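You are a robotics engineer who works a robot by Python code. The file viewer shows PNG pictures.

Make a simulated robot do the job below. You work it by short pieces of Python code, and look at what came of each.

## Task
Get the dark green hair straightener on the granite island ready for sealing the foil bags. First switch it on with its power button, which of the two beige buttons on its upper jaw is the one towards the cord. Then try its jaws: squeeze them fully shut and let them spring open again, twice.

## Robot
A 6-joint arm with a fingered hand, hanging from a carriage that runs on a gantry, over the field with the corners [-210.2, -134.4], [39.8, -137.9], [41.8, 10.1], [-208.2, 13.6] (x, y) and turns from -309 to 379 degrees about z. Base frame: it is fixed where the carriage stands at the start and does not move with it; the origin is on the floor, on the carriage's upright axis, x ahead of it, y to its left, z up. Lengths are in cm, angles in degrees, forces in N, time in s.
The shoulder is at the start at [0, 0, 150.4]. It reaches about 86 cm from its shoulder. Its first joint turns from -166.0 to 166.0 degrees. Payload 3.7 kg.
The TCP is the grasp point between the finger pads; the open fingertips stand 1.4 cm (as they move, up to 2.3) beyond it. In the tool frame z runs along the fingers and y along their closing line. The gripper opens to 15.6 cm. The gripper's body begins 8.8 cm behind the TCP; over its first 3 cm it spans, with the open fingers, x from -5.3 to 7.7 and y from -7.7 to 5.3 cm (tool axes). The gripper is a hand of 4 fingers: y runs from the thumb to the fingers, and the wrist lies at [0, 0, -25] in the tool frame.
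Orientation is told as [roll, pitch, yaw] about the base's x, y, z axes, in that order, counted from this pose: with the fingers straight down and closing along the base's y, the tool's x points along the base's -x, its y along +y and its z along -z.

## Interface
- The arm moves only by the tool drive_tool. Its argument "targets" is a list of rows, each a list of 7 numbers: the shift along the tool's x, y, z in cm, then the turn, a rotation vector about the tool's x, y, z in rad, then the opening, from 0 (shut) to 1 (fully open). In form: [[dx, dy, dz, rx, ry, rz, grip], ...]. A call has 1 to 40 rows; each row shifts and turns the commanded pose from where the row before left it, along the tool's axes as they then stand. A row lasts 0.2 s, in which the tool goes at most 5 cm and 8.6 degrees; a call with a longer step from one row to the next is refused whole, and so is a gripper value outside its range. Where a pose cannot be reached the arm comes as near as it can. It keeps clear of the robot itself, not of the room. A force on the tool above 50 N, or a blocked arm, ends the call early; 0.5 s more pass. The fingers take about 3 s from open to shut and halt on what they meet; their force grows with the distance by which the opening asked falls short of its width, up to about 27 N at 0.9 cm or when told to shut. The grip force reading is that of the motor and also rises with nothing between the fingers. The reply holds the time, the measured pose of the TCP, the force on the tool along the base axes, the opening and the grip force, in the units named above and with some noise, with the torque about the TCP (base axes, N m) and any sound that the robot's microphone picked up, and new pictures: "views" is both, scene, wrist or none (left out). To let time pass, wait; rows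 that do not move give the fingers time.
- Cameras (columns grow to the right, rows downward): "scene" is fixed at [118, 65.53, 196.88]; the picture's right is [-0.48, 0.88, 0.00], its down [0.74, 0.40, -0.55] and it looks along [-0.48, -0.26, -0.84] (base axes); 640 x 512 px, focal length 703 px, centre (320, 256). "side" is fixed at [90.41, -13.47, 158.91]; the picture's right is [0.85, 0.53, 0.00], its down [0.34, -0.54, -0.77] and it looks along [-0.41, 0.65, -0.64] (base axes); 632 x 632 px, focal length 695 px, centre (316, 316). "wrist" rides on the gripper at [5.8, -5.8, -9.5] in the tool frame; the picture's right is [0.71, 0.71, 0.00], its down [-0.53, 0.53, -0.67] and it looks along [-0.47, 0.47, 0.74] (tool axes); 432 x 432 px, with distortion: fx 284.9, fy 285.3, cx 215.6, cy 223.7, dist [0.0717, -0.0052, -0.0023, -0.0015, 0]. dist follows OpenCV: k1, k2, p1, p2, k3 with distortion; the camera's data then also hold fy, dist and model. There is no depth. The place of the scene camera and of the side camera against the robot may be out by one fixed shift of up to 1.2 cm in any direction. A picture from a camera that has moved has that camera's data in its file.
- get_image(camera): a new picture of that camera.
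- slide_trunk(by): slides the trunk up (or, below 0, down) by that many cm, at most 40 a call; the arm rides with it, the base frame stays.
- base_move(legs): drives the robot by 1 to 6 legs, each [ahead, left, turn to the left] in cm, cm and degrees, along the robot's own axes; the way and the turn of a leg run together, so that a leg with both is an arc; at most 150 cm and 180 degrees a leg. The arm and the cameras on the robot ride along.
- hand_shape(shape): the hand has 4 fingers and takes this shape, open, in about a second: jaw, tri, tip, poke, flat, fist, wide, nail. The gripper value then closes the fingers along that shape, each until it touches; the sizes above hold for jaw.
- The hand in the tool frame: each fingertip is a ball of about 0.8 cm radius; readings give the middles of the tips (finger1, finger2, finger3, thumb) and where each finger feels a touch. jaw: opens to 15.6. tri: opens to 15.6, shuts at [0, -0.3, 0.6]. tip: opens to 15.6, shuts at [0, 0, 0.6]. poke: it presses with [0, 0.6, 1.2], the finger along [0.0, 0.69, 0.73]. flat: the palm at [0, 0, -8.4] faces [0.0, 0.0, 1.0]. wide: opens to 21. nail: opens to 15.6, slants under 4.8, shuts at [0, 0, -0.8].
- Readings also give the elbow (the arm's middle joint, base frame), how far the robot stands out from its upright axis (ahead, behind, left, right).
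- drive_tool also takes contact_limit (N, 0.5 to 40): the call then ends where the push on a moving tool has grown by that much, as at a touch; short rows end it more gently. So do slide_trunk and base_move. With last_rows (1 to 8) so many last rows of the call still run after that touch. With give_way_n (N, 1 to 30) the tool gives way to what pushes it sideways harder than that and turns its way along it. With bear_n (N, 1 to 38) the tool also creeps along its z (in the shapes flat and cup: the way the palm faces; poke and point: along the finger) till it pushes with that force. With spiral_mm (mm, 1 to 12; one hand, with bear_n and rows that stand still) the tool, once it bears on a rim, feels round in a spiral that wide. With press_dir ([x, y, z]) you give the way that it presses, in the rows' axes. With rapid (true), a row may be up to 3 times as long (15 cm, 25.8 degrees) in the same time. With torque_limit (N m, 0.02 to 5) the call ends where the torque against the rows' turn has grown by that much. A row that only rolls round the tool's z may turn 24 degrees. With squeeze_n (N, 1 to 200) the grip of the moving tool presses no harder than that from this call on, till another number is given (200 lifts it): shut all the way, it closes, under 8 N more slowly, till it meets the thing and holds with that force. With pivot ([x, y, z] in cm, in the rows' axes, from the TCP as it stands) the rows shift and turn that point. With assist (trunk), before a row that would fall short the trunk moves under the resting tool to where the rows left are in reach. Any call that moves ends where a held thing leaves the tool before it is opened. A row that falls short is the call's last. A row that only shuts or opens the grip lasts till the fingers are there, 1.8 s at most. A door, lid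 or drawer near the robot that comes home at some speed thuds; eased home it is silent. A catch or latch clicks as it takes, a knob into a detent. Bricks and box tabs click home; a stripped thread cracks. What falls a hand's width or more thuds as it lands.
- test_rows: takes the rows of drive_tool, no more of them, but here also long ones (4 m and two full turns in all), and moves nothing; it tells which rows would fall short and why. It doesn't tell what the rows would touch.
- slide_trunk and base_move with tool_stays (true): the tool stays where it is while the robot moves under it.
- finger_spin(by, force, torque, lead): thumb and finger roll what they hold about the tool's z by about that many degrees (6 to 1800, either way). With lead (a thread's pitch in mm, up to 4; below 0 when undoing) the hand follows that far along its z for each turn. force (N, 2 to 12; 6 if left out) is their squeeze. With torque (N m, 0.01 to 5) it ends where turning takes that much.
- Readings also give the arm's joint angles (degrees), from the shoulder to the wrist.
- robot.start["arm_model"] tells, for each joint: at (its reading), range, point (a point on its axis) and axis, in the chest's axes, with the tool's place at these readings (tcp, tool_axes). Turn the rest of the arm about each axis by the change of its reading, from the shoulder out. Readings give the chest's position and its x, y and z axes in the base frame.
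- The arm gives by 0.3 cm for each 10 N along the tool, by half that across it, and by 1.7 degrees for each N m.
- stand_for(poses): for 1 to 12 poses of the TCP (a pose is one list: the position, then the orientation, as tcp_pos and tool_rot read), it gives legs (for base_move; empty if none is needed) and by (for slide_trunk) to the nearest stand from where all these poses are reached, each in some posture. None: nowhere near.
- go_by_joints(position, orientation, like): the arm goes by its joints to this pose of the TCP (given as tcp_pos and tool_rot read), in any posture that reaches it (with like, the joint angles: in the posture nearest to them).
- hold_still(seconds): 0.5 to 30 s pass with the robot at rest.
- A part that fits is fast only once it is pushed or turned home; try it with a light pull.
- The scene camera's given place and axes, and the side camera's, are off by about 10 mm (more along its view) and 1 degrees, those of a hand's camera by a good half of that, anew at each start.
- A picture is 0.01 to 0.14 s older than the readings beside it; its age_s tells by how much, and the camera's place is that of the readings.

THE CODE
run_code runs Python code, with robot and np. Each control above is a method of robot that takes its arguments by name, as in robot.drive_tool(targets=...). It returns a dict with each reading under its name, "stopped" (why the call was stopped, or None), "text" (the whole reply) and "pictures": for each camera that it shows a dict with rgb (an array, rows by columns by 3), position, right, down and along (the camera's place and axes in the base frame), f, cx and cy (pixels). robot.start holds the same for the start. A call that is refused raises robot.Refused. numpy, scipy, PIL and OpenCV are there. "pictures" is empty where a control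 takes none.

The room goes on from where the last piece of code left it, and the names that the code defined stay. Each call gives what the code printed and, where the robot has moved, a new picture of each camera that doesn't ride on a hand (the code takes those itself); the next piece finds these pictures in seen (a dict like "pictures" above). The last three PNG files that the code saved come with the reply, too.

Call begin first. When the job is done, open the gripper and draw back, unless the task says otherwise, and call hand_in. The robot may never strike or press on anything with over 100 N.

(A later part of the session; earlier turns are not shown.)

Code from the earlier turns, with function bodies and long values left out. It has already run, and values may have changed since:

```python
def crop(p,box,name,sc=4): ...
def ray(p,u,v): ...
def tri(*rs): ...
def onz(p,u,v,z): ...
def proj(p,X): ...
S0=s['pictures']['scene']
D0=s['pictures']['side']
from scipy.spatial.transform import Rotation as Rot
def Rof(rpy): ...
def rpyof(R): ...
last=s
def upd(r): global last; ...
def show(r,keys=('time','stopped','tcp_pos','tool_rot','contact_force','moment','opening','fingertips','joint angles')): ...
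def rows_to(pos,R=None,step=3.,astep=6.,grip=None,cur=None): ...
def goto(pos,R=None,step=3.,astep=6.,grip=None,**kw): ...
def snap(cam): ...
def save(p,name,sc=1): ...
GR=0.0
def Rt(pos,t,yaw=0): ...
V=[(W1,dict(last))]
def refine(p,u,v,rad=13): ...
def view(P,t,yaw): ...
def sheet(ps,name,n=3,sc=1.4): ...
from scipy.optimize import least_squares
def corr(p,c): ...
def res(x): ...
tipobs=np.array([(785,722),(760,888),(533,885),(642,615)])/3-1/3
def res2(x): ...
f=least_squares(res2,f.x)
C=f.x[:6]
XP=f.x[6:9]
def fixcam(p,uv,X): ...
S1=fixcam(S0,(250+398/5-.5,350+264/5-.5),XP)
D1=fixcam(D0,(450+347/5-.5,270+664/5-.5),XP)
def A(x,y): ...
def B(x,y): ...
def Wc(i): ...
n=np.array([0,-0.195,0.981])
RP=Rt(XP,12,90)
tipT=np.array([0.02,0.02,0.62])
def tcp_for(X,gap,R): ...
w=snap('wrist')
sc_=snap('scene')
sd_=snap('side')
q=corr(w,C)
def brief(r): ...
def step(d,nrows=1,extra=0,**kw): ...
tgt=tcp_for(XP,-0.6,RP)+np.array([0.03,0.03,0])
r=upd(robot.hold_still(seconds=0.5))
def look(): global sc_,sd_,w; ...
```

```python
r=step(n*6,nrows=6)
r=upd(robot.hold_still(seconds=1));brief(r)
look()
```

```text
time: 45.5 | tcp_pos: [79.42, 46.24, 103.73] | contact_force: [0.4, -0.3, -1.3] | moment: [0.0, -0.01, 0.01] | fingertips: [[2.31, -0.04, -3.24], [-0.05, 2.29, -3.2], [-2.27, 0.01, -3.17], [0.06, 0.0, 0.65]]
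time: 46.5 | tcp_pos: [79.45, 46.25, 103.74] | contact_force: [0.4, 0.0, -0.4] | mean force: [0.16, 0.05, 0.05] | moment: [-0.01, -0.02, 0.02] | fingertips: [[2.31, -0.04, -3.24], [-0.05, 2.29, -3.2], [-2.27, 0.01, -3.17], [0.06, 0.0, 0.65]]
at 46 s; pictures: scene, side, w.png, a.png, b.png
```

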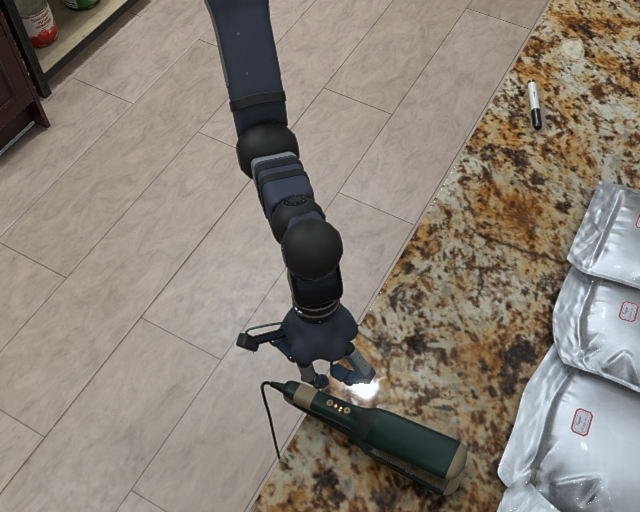

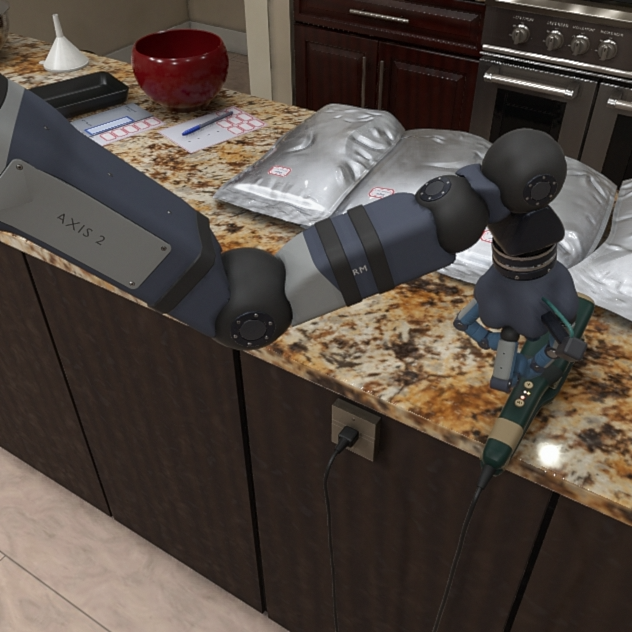

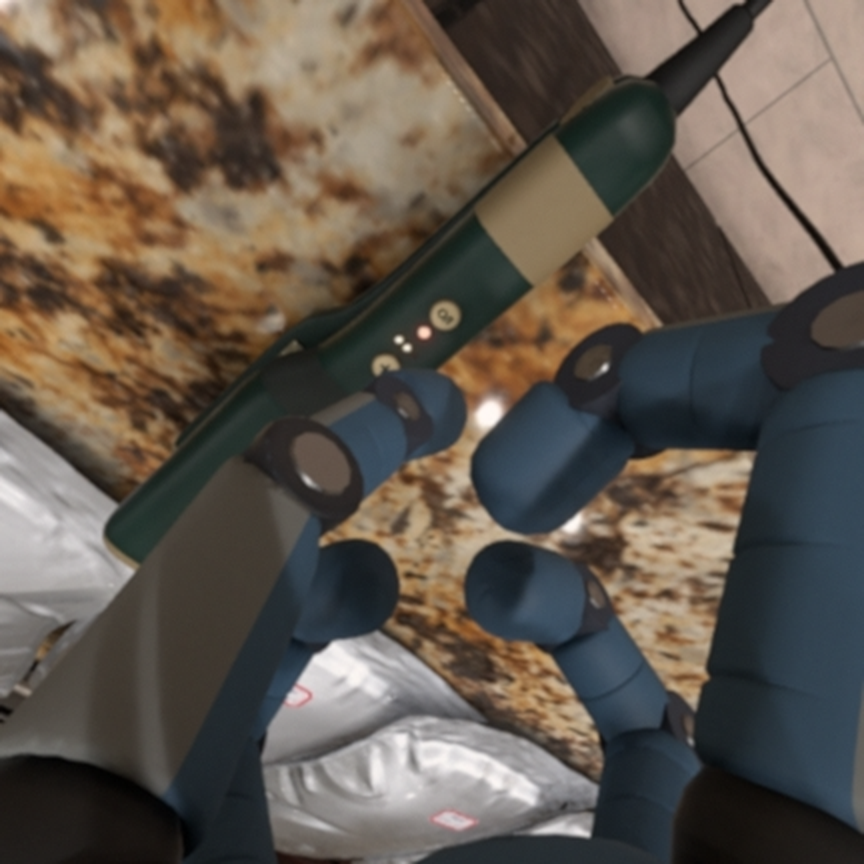

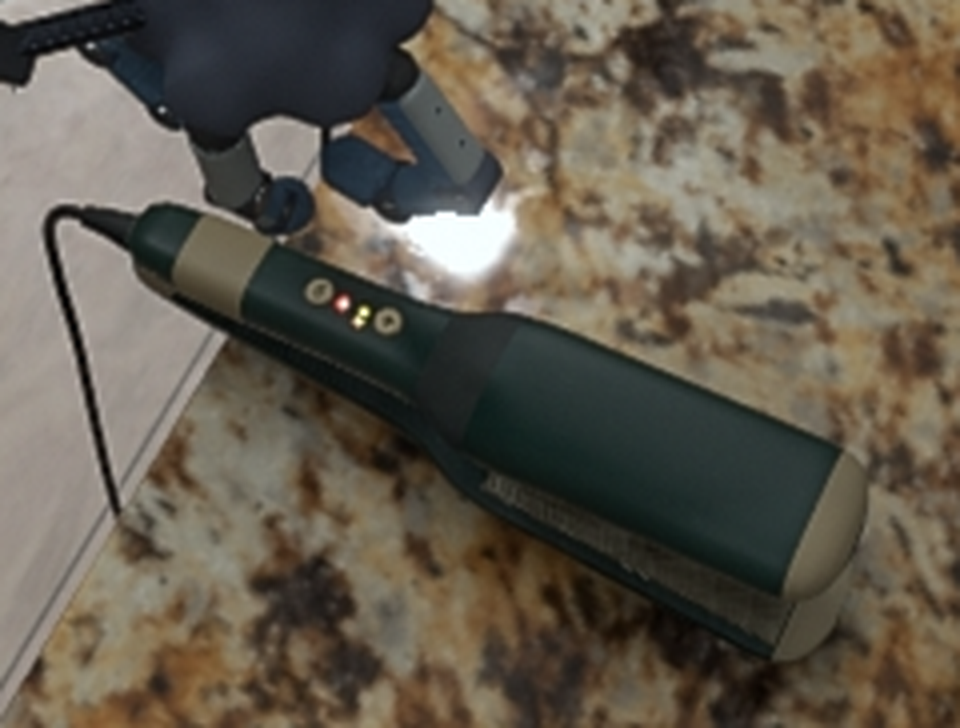

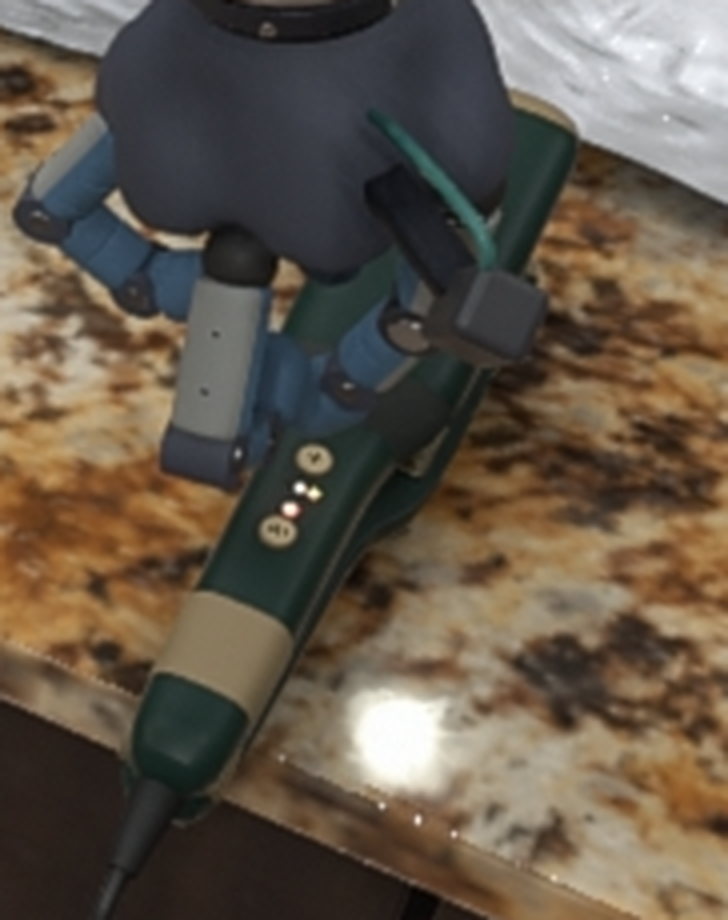

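```python
XJ=np.array([79.63,57.5,98.6])
RJ=Rt(XJ,15,45)
P1=np.array([79.6,50,105.5])
r=goto(P1,Rt(P1,15,45),step=1.5,astep=6);show(r,('tcp_pos','tool_rot','joint angles'))
r=upd(robot.slide_trunk(by=-4,tool_stays=True));show(r,('tcp_pos','tool_rot','joint angles','elbow','stopped'))
for g in (3,-4.5):
    print(robot.test_rows(targets=rows_to(tcp_for(XJ,g,RJ),RJ,step=1))['text'])
r=goto(tcp_for(XJ,2.5,RJ),RJ,step=1,contact_limit=3);show(r,('tcp_pos','tool_rot','joint angles','elbow'))
look()
```

```text
{'tcp_pos': [79.71, 50.03, 105.5], 'tool_rot': [0.3, -15.0, 45.0], 'joint angles': [-46.3, 40.6, 0.0, 78.4, 0.1, -103.9, -88.8]}
{'tcp_pos': [79.7, 49.84, 105.62], 'tool_rot': [0.3, -15.2, 45.1], 'joint angles': [-46.3, 43.7, 0.0, 81.9, 0.2, -110.5, -89.0], 'elbow': [58.81, 28.13, 117.07], 'stopped': None}
every row is in reach
fingertips at the last pose, as now bent (base frame): [[77.4, 54.5, 105.4], [77.4, 57.7, 106.1], [80.6, 57.7, 106.6], [79.6, 56.9, 102.3]]
every row is in reach
fingertips at the last pose, as now bent (base frame): [[77.4, 56.0, 98.1], [77.3, 59.2, 98.7], [80.5, 59.1, 99.2], [79.6, 58.3, 95.0]]
{'tcp_pos': [79.52, 56.79, 102.55], 'tool_rot': [1.8, -14.9, 44.8], 'joint angles': [-51.0, 51.1, 0.0, 59.1, 1.6, -95.2, -85.5], 'elbow': [58.91, 31.59, 120.65]}
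at 53 s; pictures: scene, side, w.png, a.png, b.png
```

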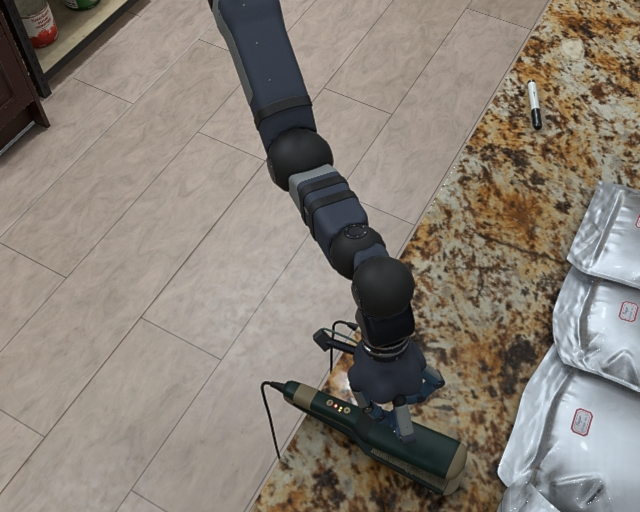

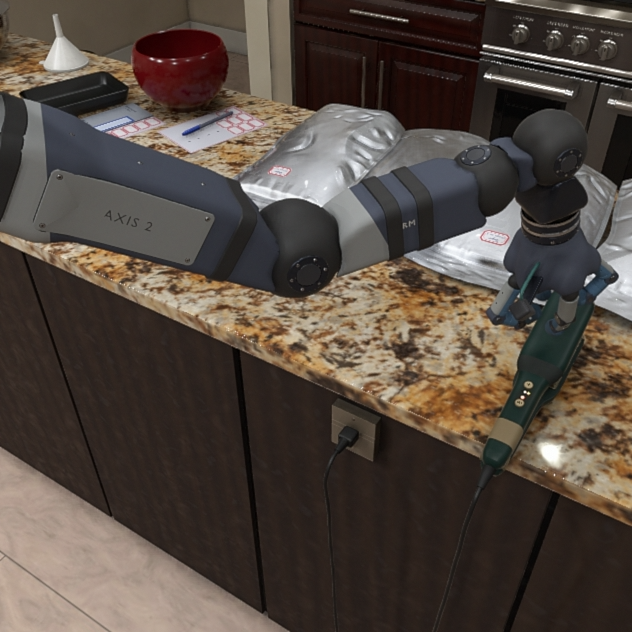

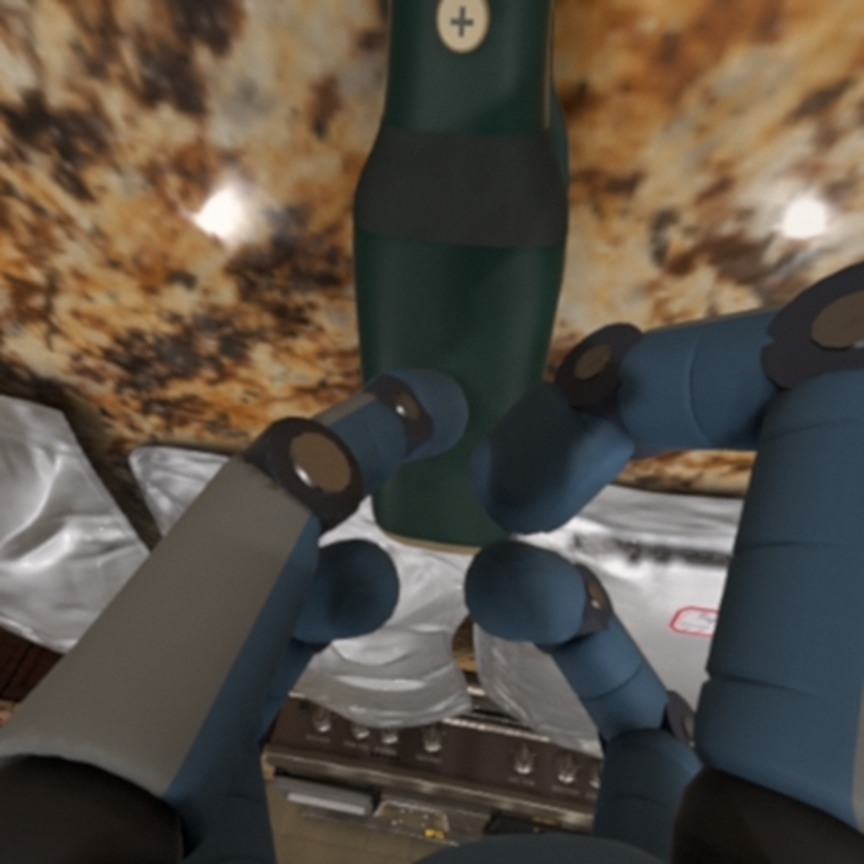

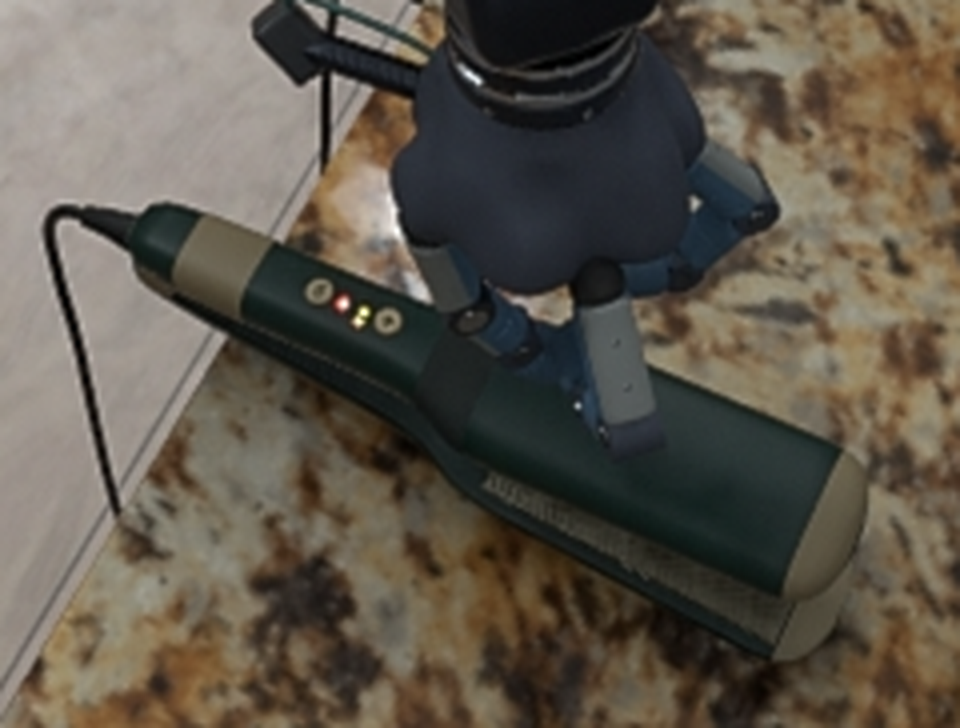

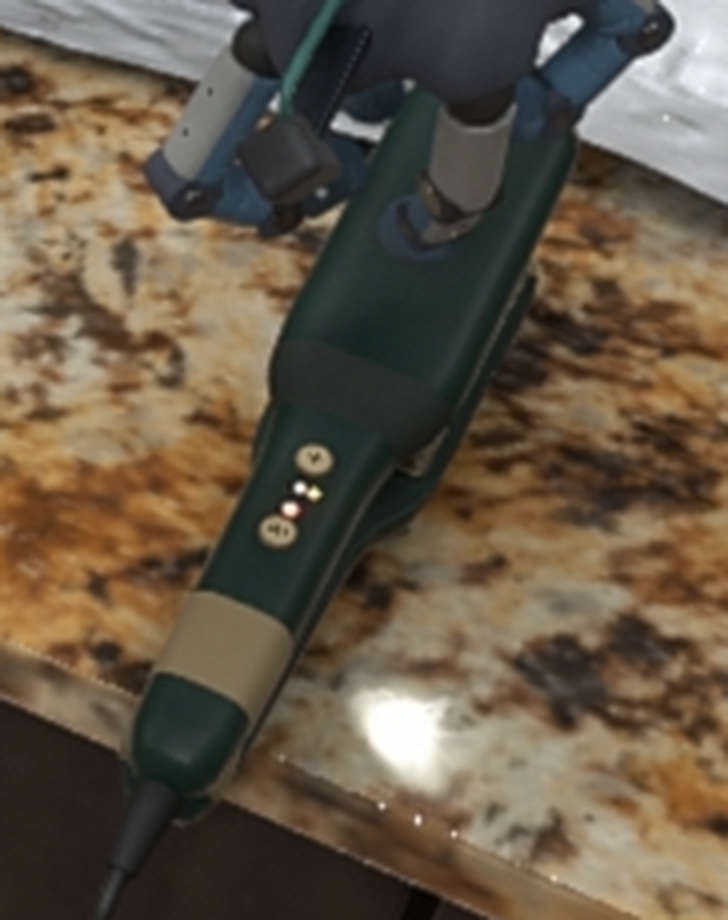

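```python
q=corr(w,C)
a=onz(q,354/2,232/2,97.4);b=onz(q,565/2,247/2,97.4);print(a,b,(a+b)/2, onz(q,462/2,20/2,97.43))
tgt=tcp_for(XJ,-0.8,RJ)
r=step(tgt-np.array(last['tcp_pos']),nrows=16,contact_limit=1.5)
print('expected',tcp_for(XJ,0,RJ))
T0=np.array(last['tcp_pos'])
dn=np.array([0,0.25,-0.968])
for i in range(3):
    r=step(dn*0.5,nrows=3,extra=3,contact_limit=8)
    if r['stopped']:break
look()
```

```text
[82.38 55.17 97.4 ] [76.78 55.17 97.4 ] [79.58 55.17 97.4 ] [79.55 50.5  97.43]
time: 56.9 | tcp_pos: [79.42, 57.34, 99.82] | contact_force: [0.3, 0.2, 0.3] | moment: [0.04, 0.03, 0.02] | fingertips: [[2.31, -0.04, -3.24], [-0.05, 2.29, -3.2], [-2.27, 0.01, -3.17], [0.06, 0.0, 0.65]] | touch: [-, -, -, [0.46, 0.18, 1.45]] | stopped in row 15: the force on the tool changed by as much as was asked; the commanded pose now lies on the row's line, as far along as the tool got
expected [79.56 57.22 99.99]
time: 58.2 | tcp_pos: [79.42, 57.41, 99.44] | contact_force: [-0.1, 1.3, 2.5] | mean force: [-0.04, 0.14, 1.78] | moment: [0.0, 0.01, -0.03] | fingertips: [[2.31, -0.04, -3.24], [-0.05, 2.29, -3.2], [-2.27, 0.01, -3.17], [-0.04, 0.02, 0.58]] | touch: [-, -, -, [0.56, 0.07, 1.46]]
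time: 59.6 | tcp_pos: [79.47, 57.54, 98.8] | contact_force: [0.7, 0.3, 1.7] | mean force: [0.47, 0.15, 1.99] | moment: [0.03, -0.01, 0.01] | fingertips: [[2.31, -0.04, -3.24], [-0.05, 2.29, -3.2], [-2.27, 0.01, -3.17], [0.01, -0.15, 0.68]] | touch: [-, -, -, [0.53, 0.06, 1.64]]
time: 61.1 | tcp_pos: [79.44, 57.72, 98.37] | contact_force: [0.7, -0.8, 2.1] | mean force: [0.01, -0.84, 2.3] | moment: [-0.02, 0.0, -0.02] | fingertips: [[2.31, -0.04, -3.24], [-0.05, 2.29, -3.2], [-2.27, 0.01, -3.17], [0.02, 0.06, 0.54]] | touch: [-, -, -, [0.55, 0.15, 1.47]]
at 61 s; pictures: scene, side, w.png, a.png, b.png
```

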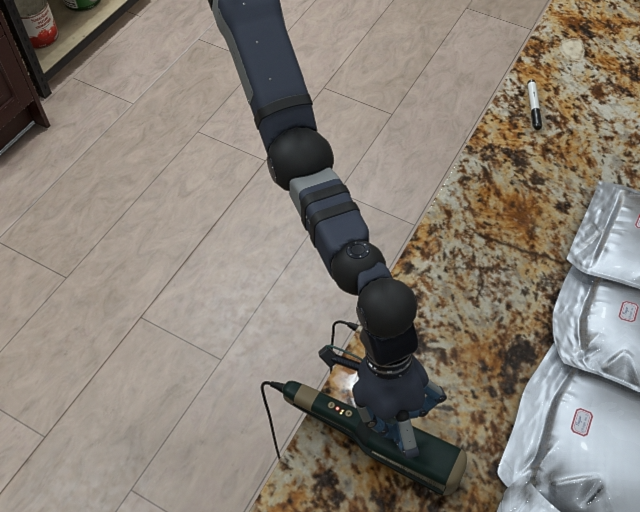

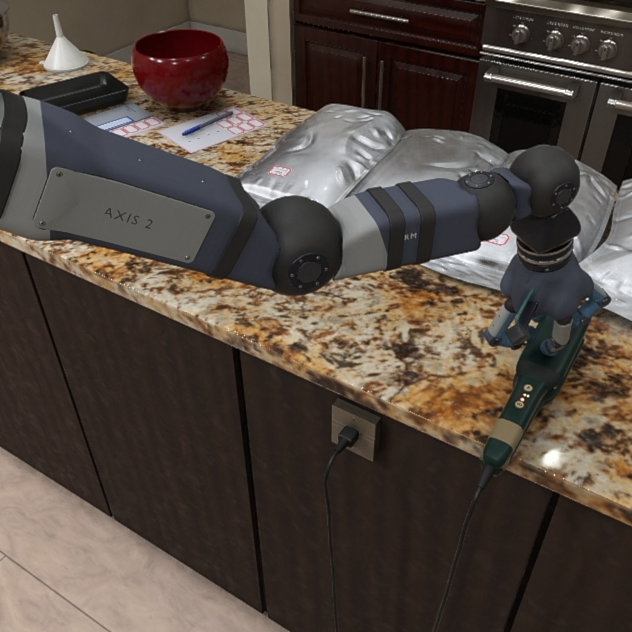

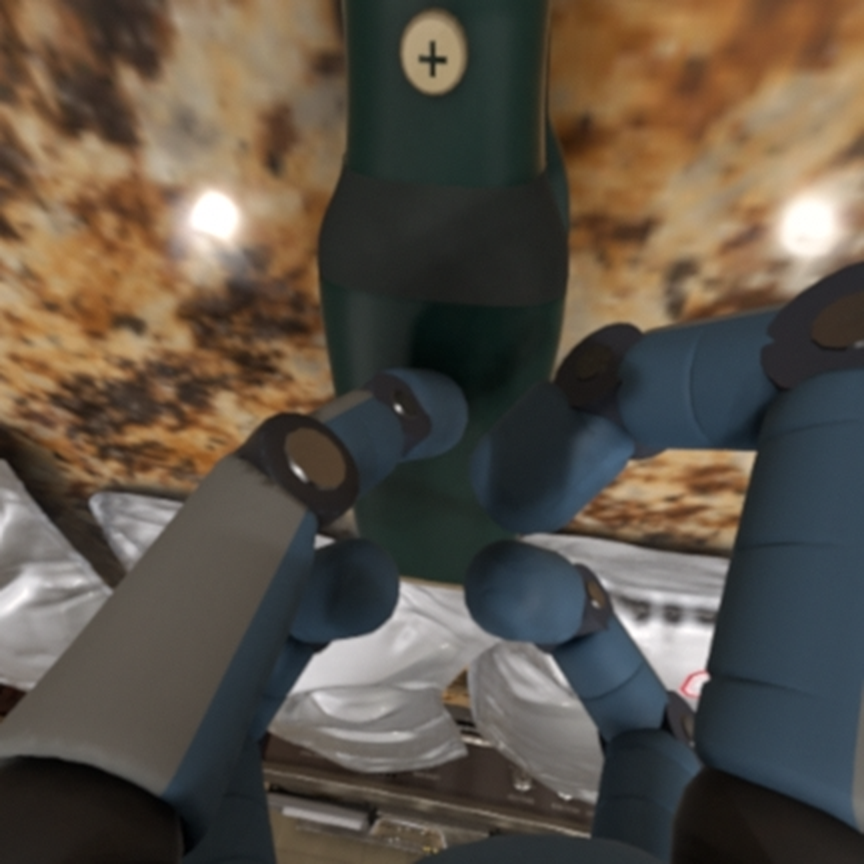

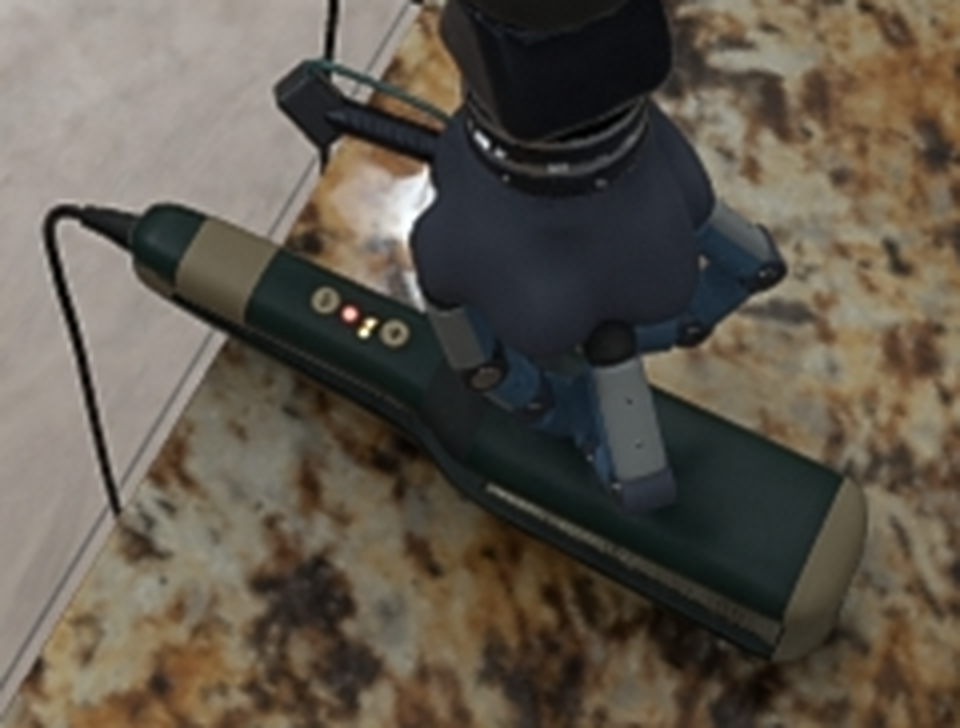

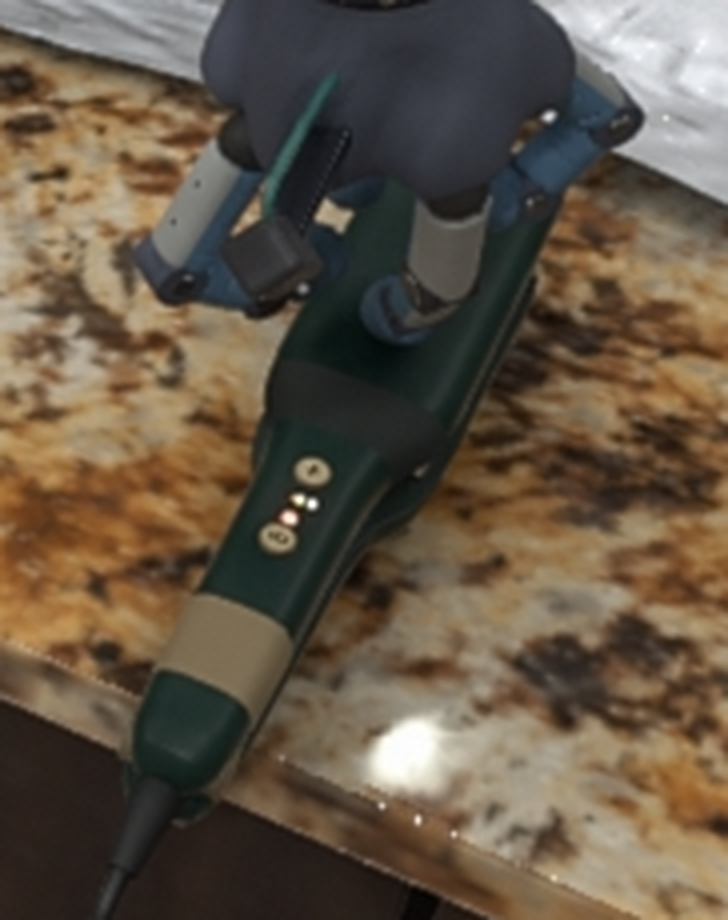

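```python
dn=np.array([0,0.18,-0.984])
for i in range(9):
    r=step(dn*0.3,nrows=2,extra=3,contact_limit=6)
    fz=r.get('mean force',r['contact_force'])[2]
    if r['stopped'] or fz>7:break
r=upd(robot.hold_still(seconds=0.6));brief(r)
look()
```

```text
time: 62.2 | tcp_pos: [79.49, 57.76, 98.04] | contact_force: [1.1, -0.2, 2.2] | mean force: [0.28, -0.23, 2.1] | moment: [0.04, 0.02, 0.02] | fingertips: [[2.31, -0.04, -3.24], [-0.05, 2.29, -3.2], [-2.27, 0.01, -3.17], [0.01, 0.18, 0.59]] | touch: [-, -, -, [0.53, 0.11, 1.51]]
time: 63.6 | tcp_pos: [79.49, 57.85, 97.72] | contact_force: [-0.4, 0.2, 3.4] | mean force: [-0.58, -0.26, 2.34] | moment: [-0.02, -0.02, -0.01] | fingertips: [[2.31, -0.04, -3.24], [-0.05, 2.29, -3.2], [-2.27, 0.01, -3.17], [0.06, 0.02, 0.62]] | touch: [-, -, -, [0.63, 0.1, 1.53]] | heard: click
time: 64.9 | tcp_pos: [79.45, 57.84, 97.52] | contact_force: [-0.2, -0.4, 3.0] | mean force: [-0.29, -0.32, 2.71] | moment: [0.07, 0.02, -0.02] | fingertips: [[2.31, -0.04, -3.24], [-0.05, 2.29, -3.2], [-2.27, 0.01, -3.17], [0.06, 0.02, 0.62]] | touch: [-, -, -, [0.51, 0.18, 1.48]]
time: 66.1 | tcp_pos: [79.37, 57.93, 97.29] | contact_force: [-1.0, 0.0, 2.1] | mean force: [-0.52, 0.15, 2.88] | moment: [-0.02, 0.01, 0.02] | fingertips: [[2.31, -0.04, -3.24], [-0.05, 2.29, -3.2], [-2.27, 0.01, -3.17], [0.06, 0.02, 0.62]] | touch: [-, -, -, [0.49, 0.05, 1.53]]
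time: 67.3 | tcp_pos: [79.39, 57.96, 97.01] | contact_force: [-1.6, 0.6, 3.4] | mean force: [-0.88, -0.33, 3.01] | moment: [0.0, 0.02, -0.02] | fingertips: [[2.31, -0.04, -3.24], [-0.05, 2.29, -3.2], [-2.27, 0.01, -3.17], [0.06, 0.02, 0.62]] | touch: [-, -, -, [0.59, 0.03, 1.64]]
time: 68.5 | tcp_pos: [79.45, 57.84, 96.65] | contact_force: [-1.7, 0.0, 3.2] | mean force: [-0.84, -0.29, 2.98] | moment: [-0.02, -0.03, 0.01] | fingertips: [[2.31, -0.04, -3.24], [-0.05, 2.29, -3.2], [-2.27, 0.01, -3.17], [0.02, 0.05, 0.59]] | touch: [-, -, -, [0.53, 0.1, 1.5]]
time: 69.7 | tcp_pos: [79.59, 58.02, 96.59] | contact_force: [-1.2, -1.9, 7.2] | mean force: [-1.22, -2.11, 6.77] | moment: [-0.03, 0.03, -0.01] | fingertips: [[2.31, -0.04, -3.24], [-0.05, 2.29, -3.2], [-2.27, 0.01, -3.17], [0.02, 0.05, 0.59]] | touch: [-, -, -, [0.5, 0.09, 1.5]]
time: 71.1 | tcp_pos: [79.61, 58.0, 96.4] | contact_force: [-1.6, -3.6, 12.6] | mean force: [-1.7, -3.52, 11.54] | moment: [-0.07, 0.08, 0.04] | fingertips: [[2.31, -0.04, -3.24], [-0.05, 2.29, -3.2], [-2.27, 0.01, -3.17], [0.0, 0.09, 0.54]] | touch: [-, -, -, [0.56, 0.19, 1.34]]
time: 71.7 | tcp_pos: [79.66, 58.15, 96.44] | contact_force: [-3.0, -3.7, 13.9] | mean force: [-2.35, -4.04, 13.55] | moment: [-0.03, 0.07, -0.02] | fingertips: [[2.31, -0.04, -3.24], [-0.05, 2.29, -3.2], [-2.27, 0.01, -3.17], [0.04, 0.16, 0.6]] | touch: [-, -, -, [0.5, 0.21, 1.51]]
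at 72 s; pictures: scene, side, w.png, a.png, b.png
```

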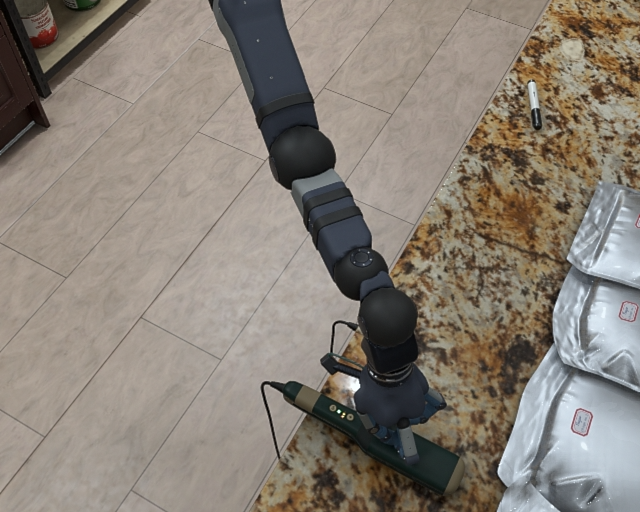

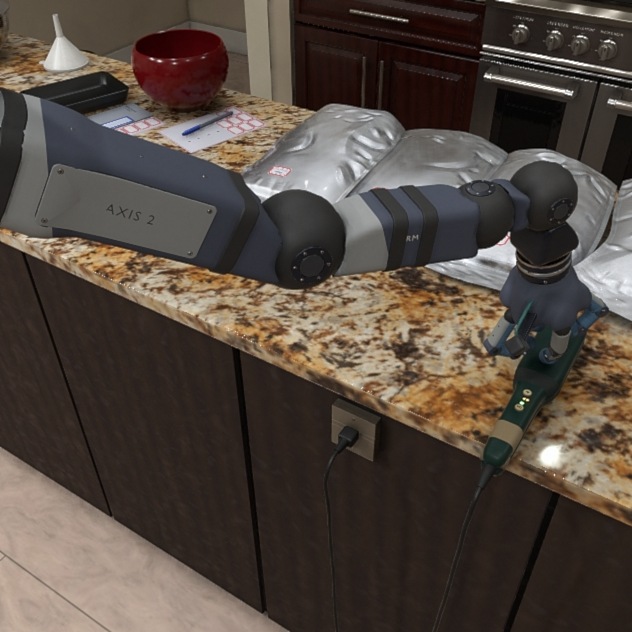

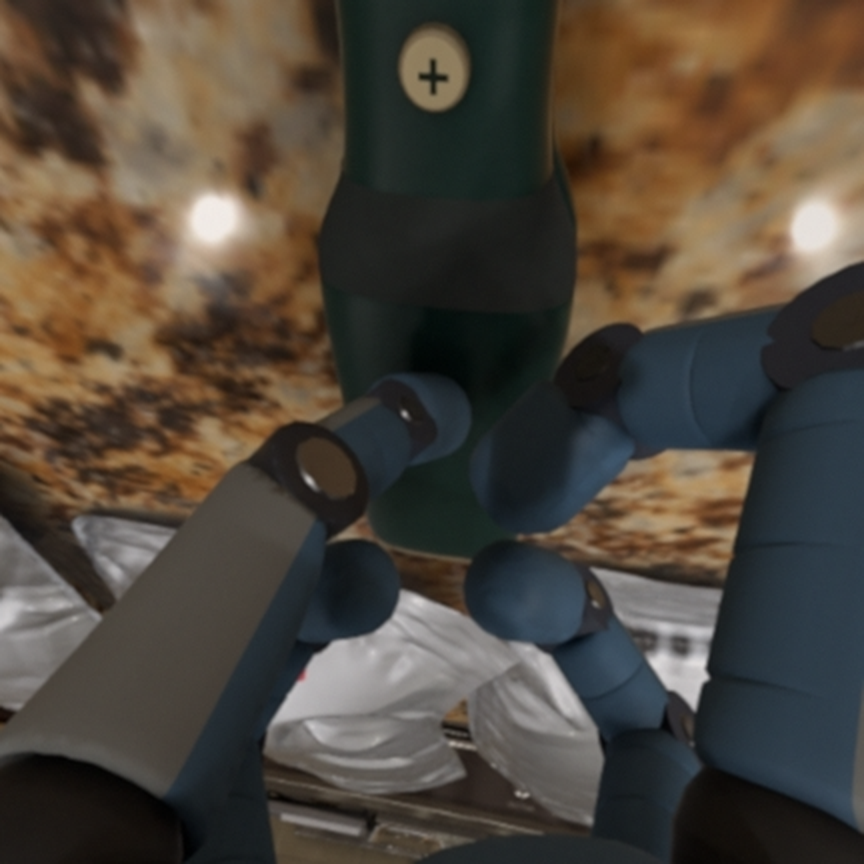

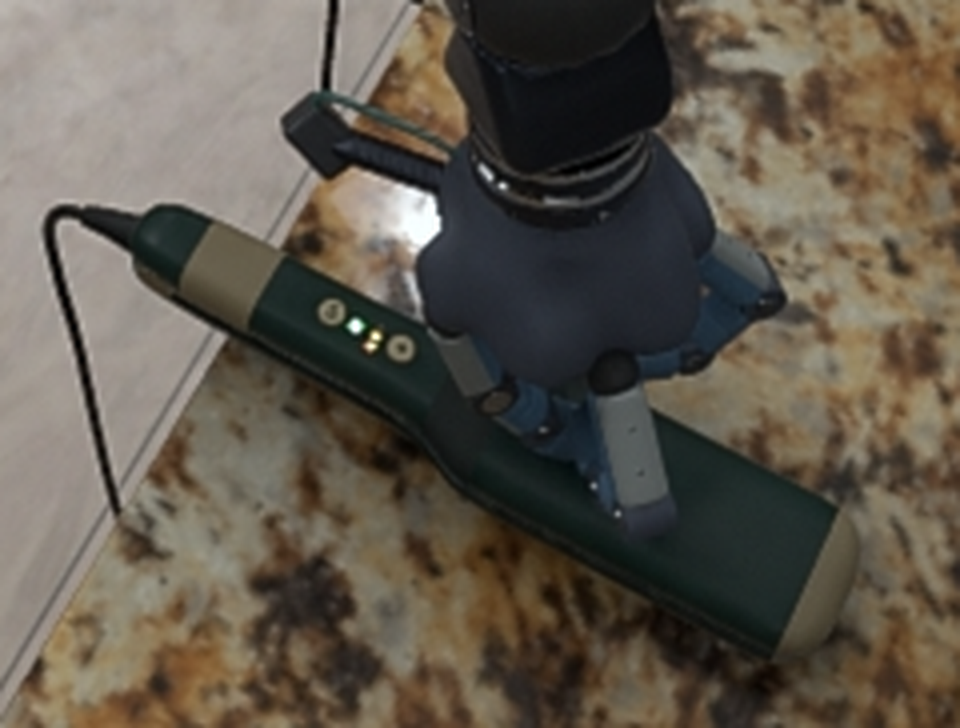

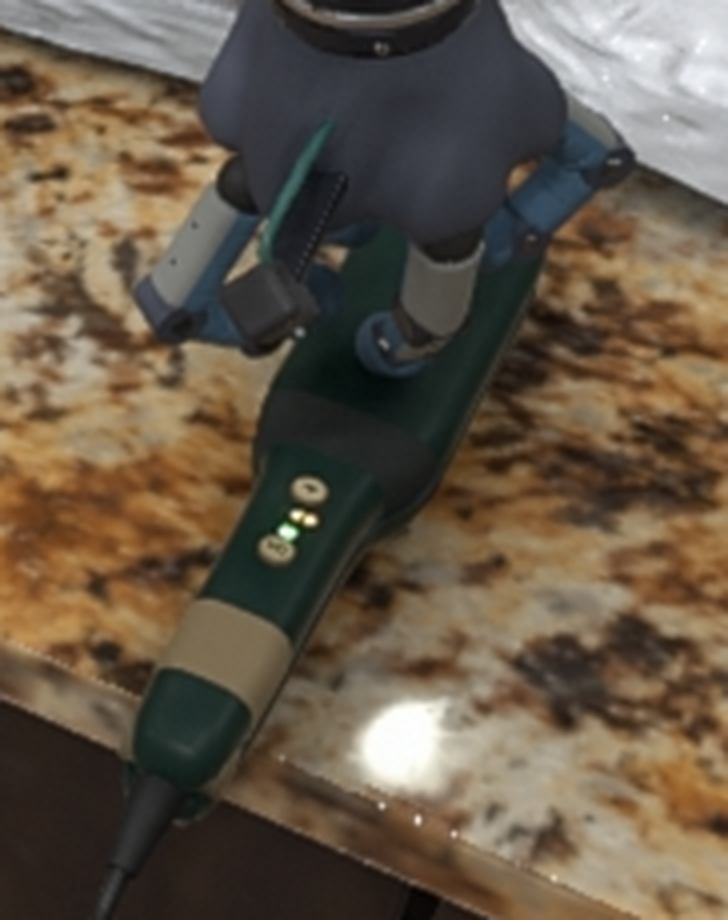

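```python
TS=np.array(last['tcp_pos'])
up=T0+n*2.0+np.array([0.1,0,0])
r=step(up-TS+np.array([0,0,0.4]),nrows=5,extra=2)
r=upd(robot.hold_still(seconds=1));brief(r)
look()
```

```text
time: 73.3 | tcp_pos: [79.38, 56.8, 101.54] | contact_force: [0.4, -0.6, 0.1] | mean force: [-0.47, -0.07, -0.16] | moment: [0.03, 0.0, -0.01] | fingertips: [[2.31, -0.04, -3.24], [-0.05, 2.29, -3.2], [-2.27, 0.01, -3.17], [-0.05, 0.02, 0.63]]
time: 74.3 | tcp_pos: [79.4, 56.82, 101.57] | contact_force: [-0.4, -0.3, 1.1] | mean force: [-0.26, -0.2, -0.07] | moment: [0.06, 0.0, 0.01] | fingertips: [[2.31, -0.04, -3.24], [-0.05, 2.29, -3.2], [-2.27, 0.01, -3.17], [-0.05, 0.02, 0.63]]
at 74 s; pictures: scene, side, w.png, a.png, b.png
```

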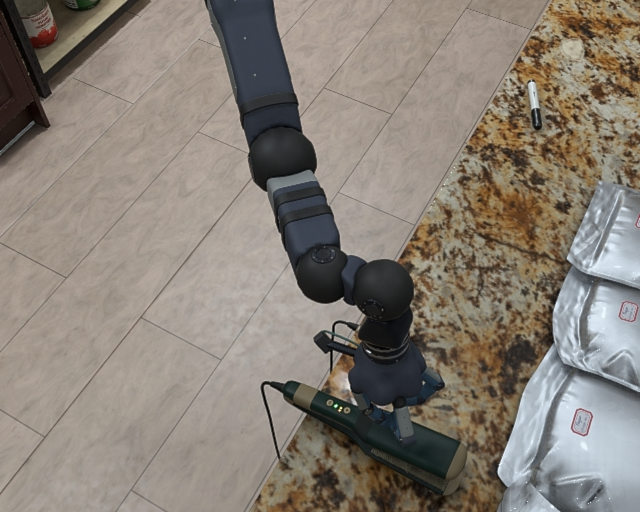

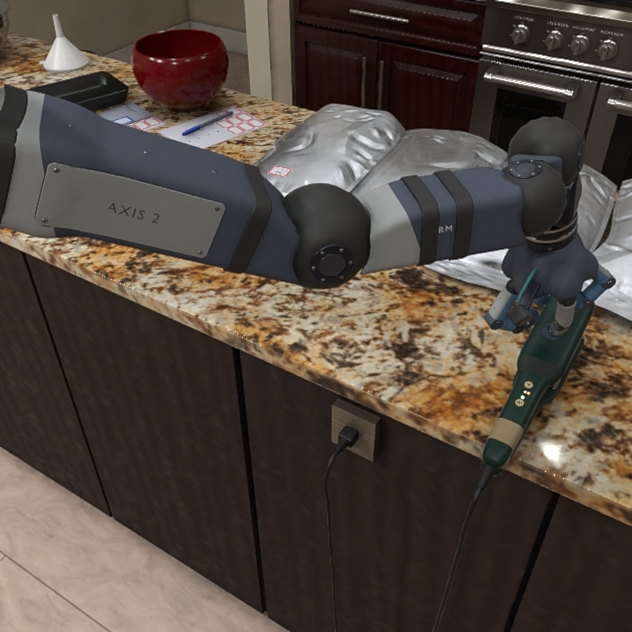

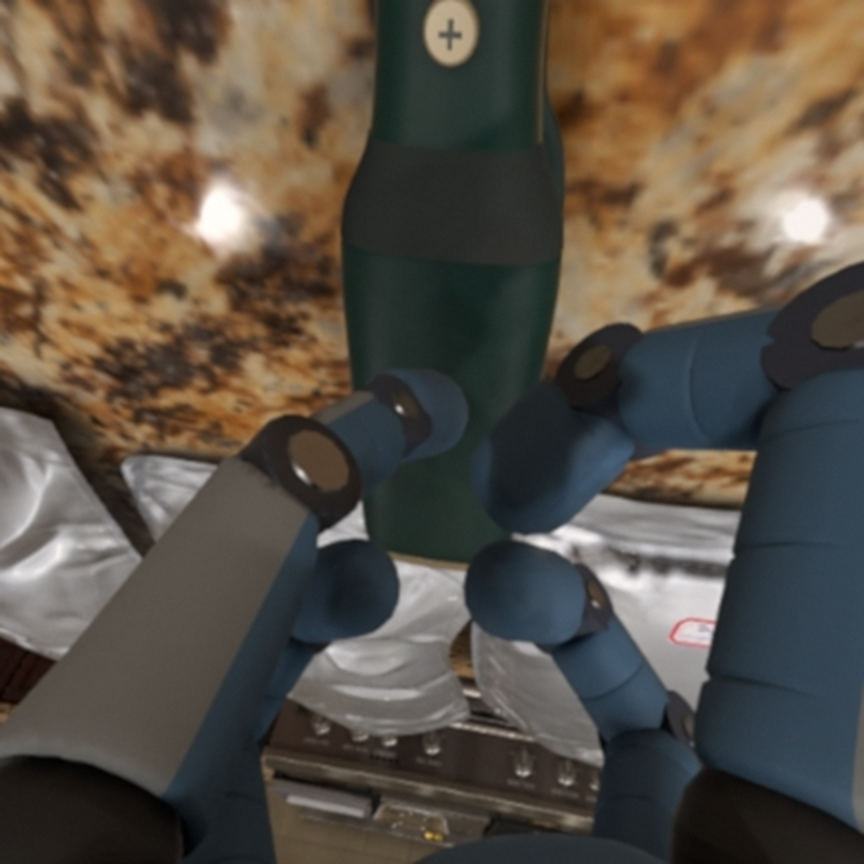

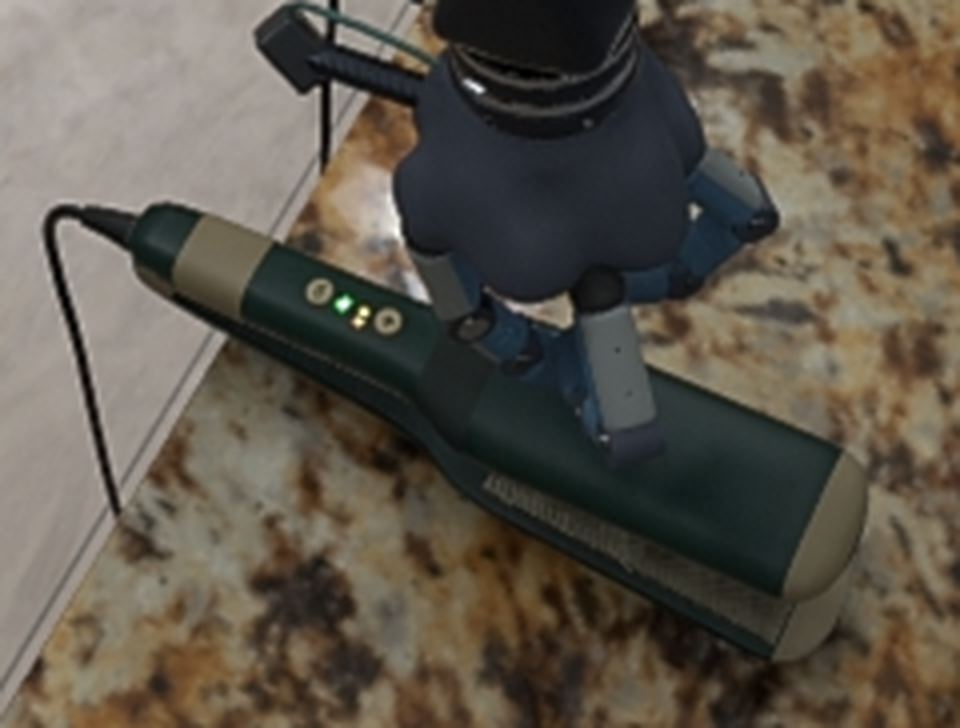

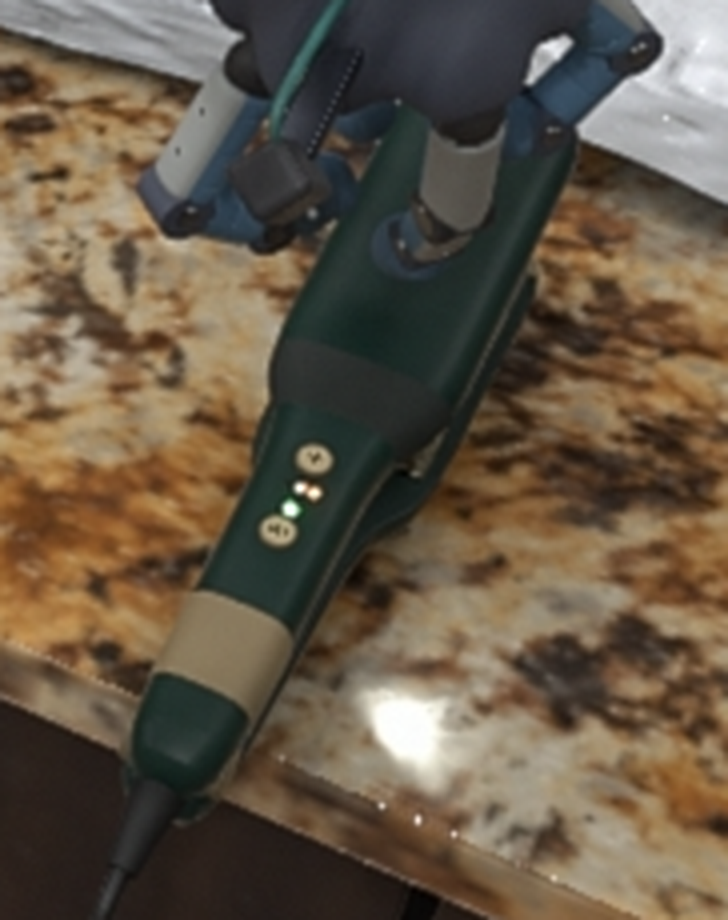

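```python
show(last,('tcp_pos','tool_rot','joint angles','elbow','chest position'))
print(robot.test_rows(targets=rows_to([79.6,58.1,96.0],None,step=0.3))['text'])
print(robot.test_rows(targets=rows_to([79.5,56.0,104.0],Rt([79.5,56,104],12,45),step=0.5))['text'])
```

```text
{'tcp_pos': [79.4, 56.82, 101.57], 'tool_rot': [1.8, -14.7, 44.7], 'joint angles': [-45.1, 56.6, 0.0, 46.8, -49.6, -87.8, -40.1], 'elbow': [62.13, 30.77, 123.58], 'chest position': [40.77, 9.33, 139.44]}
every row is in reach
fingertips at the last pose, as now bent (base frame): [[77.5, 55.9, 98.7], [77.4, 59.1, 99.3], [80.6, 59.1, 99.8], [79.6, 58.3, 95.6]]
every row is in reach
fingertips at the last pose, as now bent (base frame): [[77.5, 53.9, 106.8], [77.4, 57.1, 107.3], [80.6, 57.1, 107.7], [79.6, 56.1, 103.5]]
at 74 s; pictures: scene, side
```

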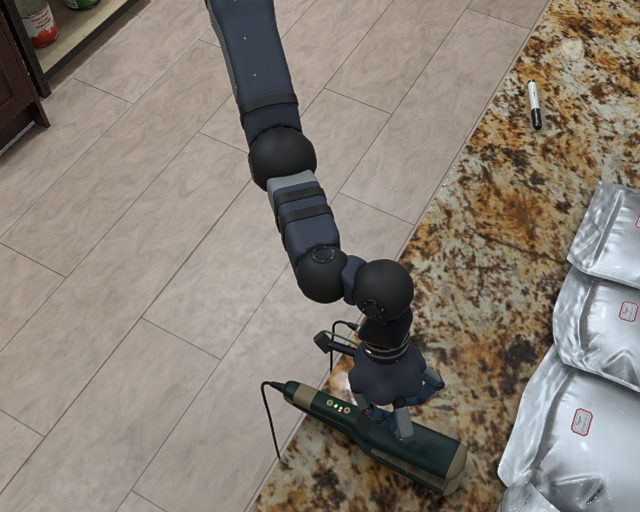

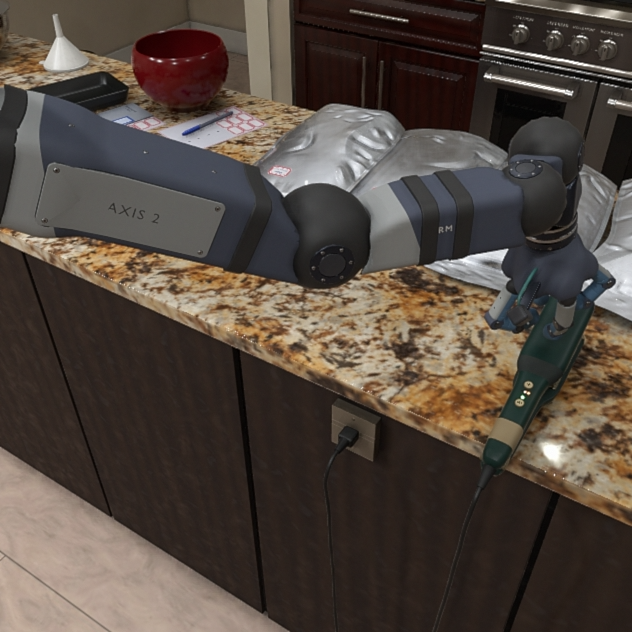

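```python
r=step(np.array([79.5,57.3,100.0])-np.array(last['tcp_pos']),nrows=6,contact_limit=5);print(r['joint angles'])
if not r['stopped']:
    r=step(np.array([79.53,57.9,97.1])-np.array(last['tcp_pos']),nrows=12,extra=3,contact_limit=7);print(r['joint angles'])
if not r['stopped']:
  for i in range(7):
    r=step(dn*0.25,nrows=2,extra=3,contact_limit=7)
    fz=r.get('mean force',r['contact_force'])[2]
    if r['stopped'] or fz>8:break
r=upd(robot.hold_still(seconds=0.6));brief(r);print(r['joint angles'])
look()
```

```text
time: 75.9 | tcp_pos: [79.29, 57.32, 100.06] | contact_force: [-0.3, 0.8, -0.4] | moment: [0.02, -0.02, 0.01] | fingertips: [[2.31, -0.04, -3.24], [-0.05, 2.29, -3.2], [-2.27, 0.01, -3.17], [-0.05, 0.02, 0.63]]
[-47.2, 53.4, 0.0, 49.5, -31.5, -87.7, -56.2]
time: 79.1 | tcp_pos: [79.59, 57.93, 97.2] | contact_force: [-0.4, -0.9, 2.6] | mean force: [-1.29, 0.28, 3.2] | moment: [0.02, 0.03, 0.0] | fingertips: [[2.31, -0.04, -3.24], [-0.05, 2.29, -3.2], [-2.27, 0.01, -3.17], [-0.05, 0.02, 0.63]] | touch: [-, -, -, [0.45, 0.13, 1.48]] | heard: click
[-51.3, 52.1, 0.0, 45.4, -0.8, -82.6, -82.8]
time: 80.6 | tcp_pos: [79.7, 57.98, 97.04] | contact_force: [0.3, 1.3, 3.3] | mean force: [-0.59, 0.61, 3.1] | moment: [-0.01, 0.01, 0.02] | fingertips: [[2.31, -0.04, -3.24], [-0.05, 2.29, -3.2], [-2.27, 0.01, -3.17], [0.03, -0.08, 0.61]] | touch: [-, -, -, [0.59, -0.02, 1.6]]
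time: 81.8 | tcp_pos: [79.65, 58.08, 96.77] | contact_force: [-1.0, -1.2, 3.8] | mean force: [-0.5, -0.4, 3.11] | moment: [0.01, 0.03, -0.03] | fingertips: [[2.31, -0.04, -3.24], [-0.05, 2.29, -3.2], [-2.27, 0.01, -3.17], [-0.02, -0.05, 0.77]] | touch: [-, -, -, [0.45, 0.02, 1.6]]
time: 83.0 | tcp_pos: [79.67, 58.03, 96.61] | contact_force: [0.2, -0.8, 2.9] | mean force: [0.26, -0.41, 3.23] | moment: [0.0, -0.03, 0.02] | fingertips: [[2.31, -0.04, -3.24], [-0.05, 2.29, -3.2], [-2.27, 0.01, -3.17], [0.06, 0.02, 0.57]] | touch: [-, -, -, [0.49, 0.06, 1.5]]
time: 84.4 | tcp_pos: [79.75, 58.19, 96.59] | contact_force: [0.1, -1.4, 5.5] | mean force: [-0.17, -1.85, 6.71] | moment: [-0.04, 0.01, -0.03] | fingertips: [[2.31, -0.04, -3.24], [-0.05, 2.29, -3.2], [-2.27, 0.01, -3.17], [0.06, 0.02, 0.57]] | touch: [-, -, -, [0.46, 0.02, 1.54]]
time: 85.6 | tcp_pos: [79.78, 58.17, 96.61] | contact_force: [-0.9, -2.8, 11.9] | mean force: [0.27, -2.65, 10.98] | moment: [-0.05, 0.01, 0.02] | fingertips: [[2.31, -0.04, -3.24], [-0.05, 2.29, -3.2], [-2.27, 0.01, -3.17], [-0.02, 0.09, 0.59]] | touch: [-, -, -, [0.48, 0.27, 1.5]]
time: 86.2 | tcp_pos: [79.76, 58.17, 96.64] | contact_force: [-0.6, -2.2, 13.0] | mean force: [-0.63, -2.75, 12.09] | moment: [-0.01, 0.03, -0.01] | fingertips: [[2.31, -0.04, -3.24], [-0.05, 2.29, -3.2], [-2.27, 0.01, -3.17], [-0.02, 0.09, 0.59]] | touch: [-, -, -, [0.5, 0.21, 1.53]]
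[-51.4, 52.5, 0.0, 43.2, -0.2, -80.6, -83.3]
at 86 s; pictures: scene, side, w.png, a.png, b.png
```

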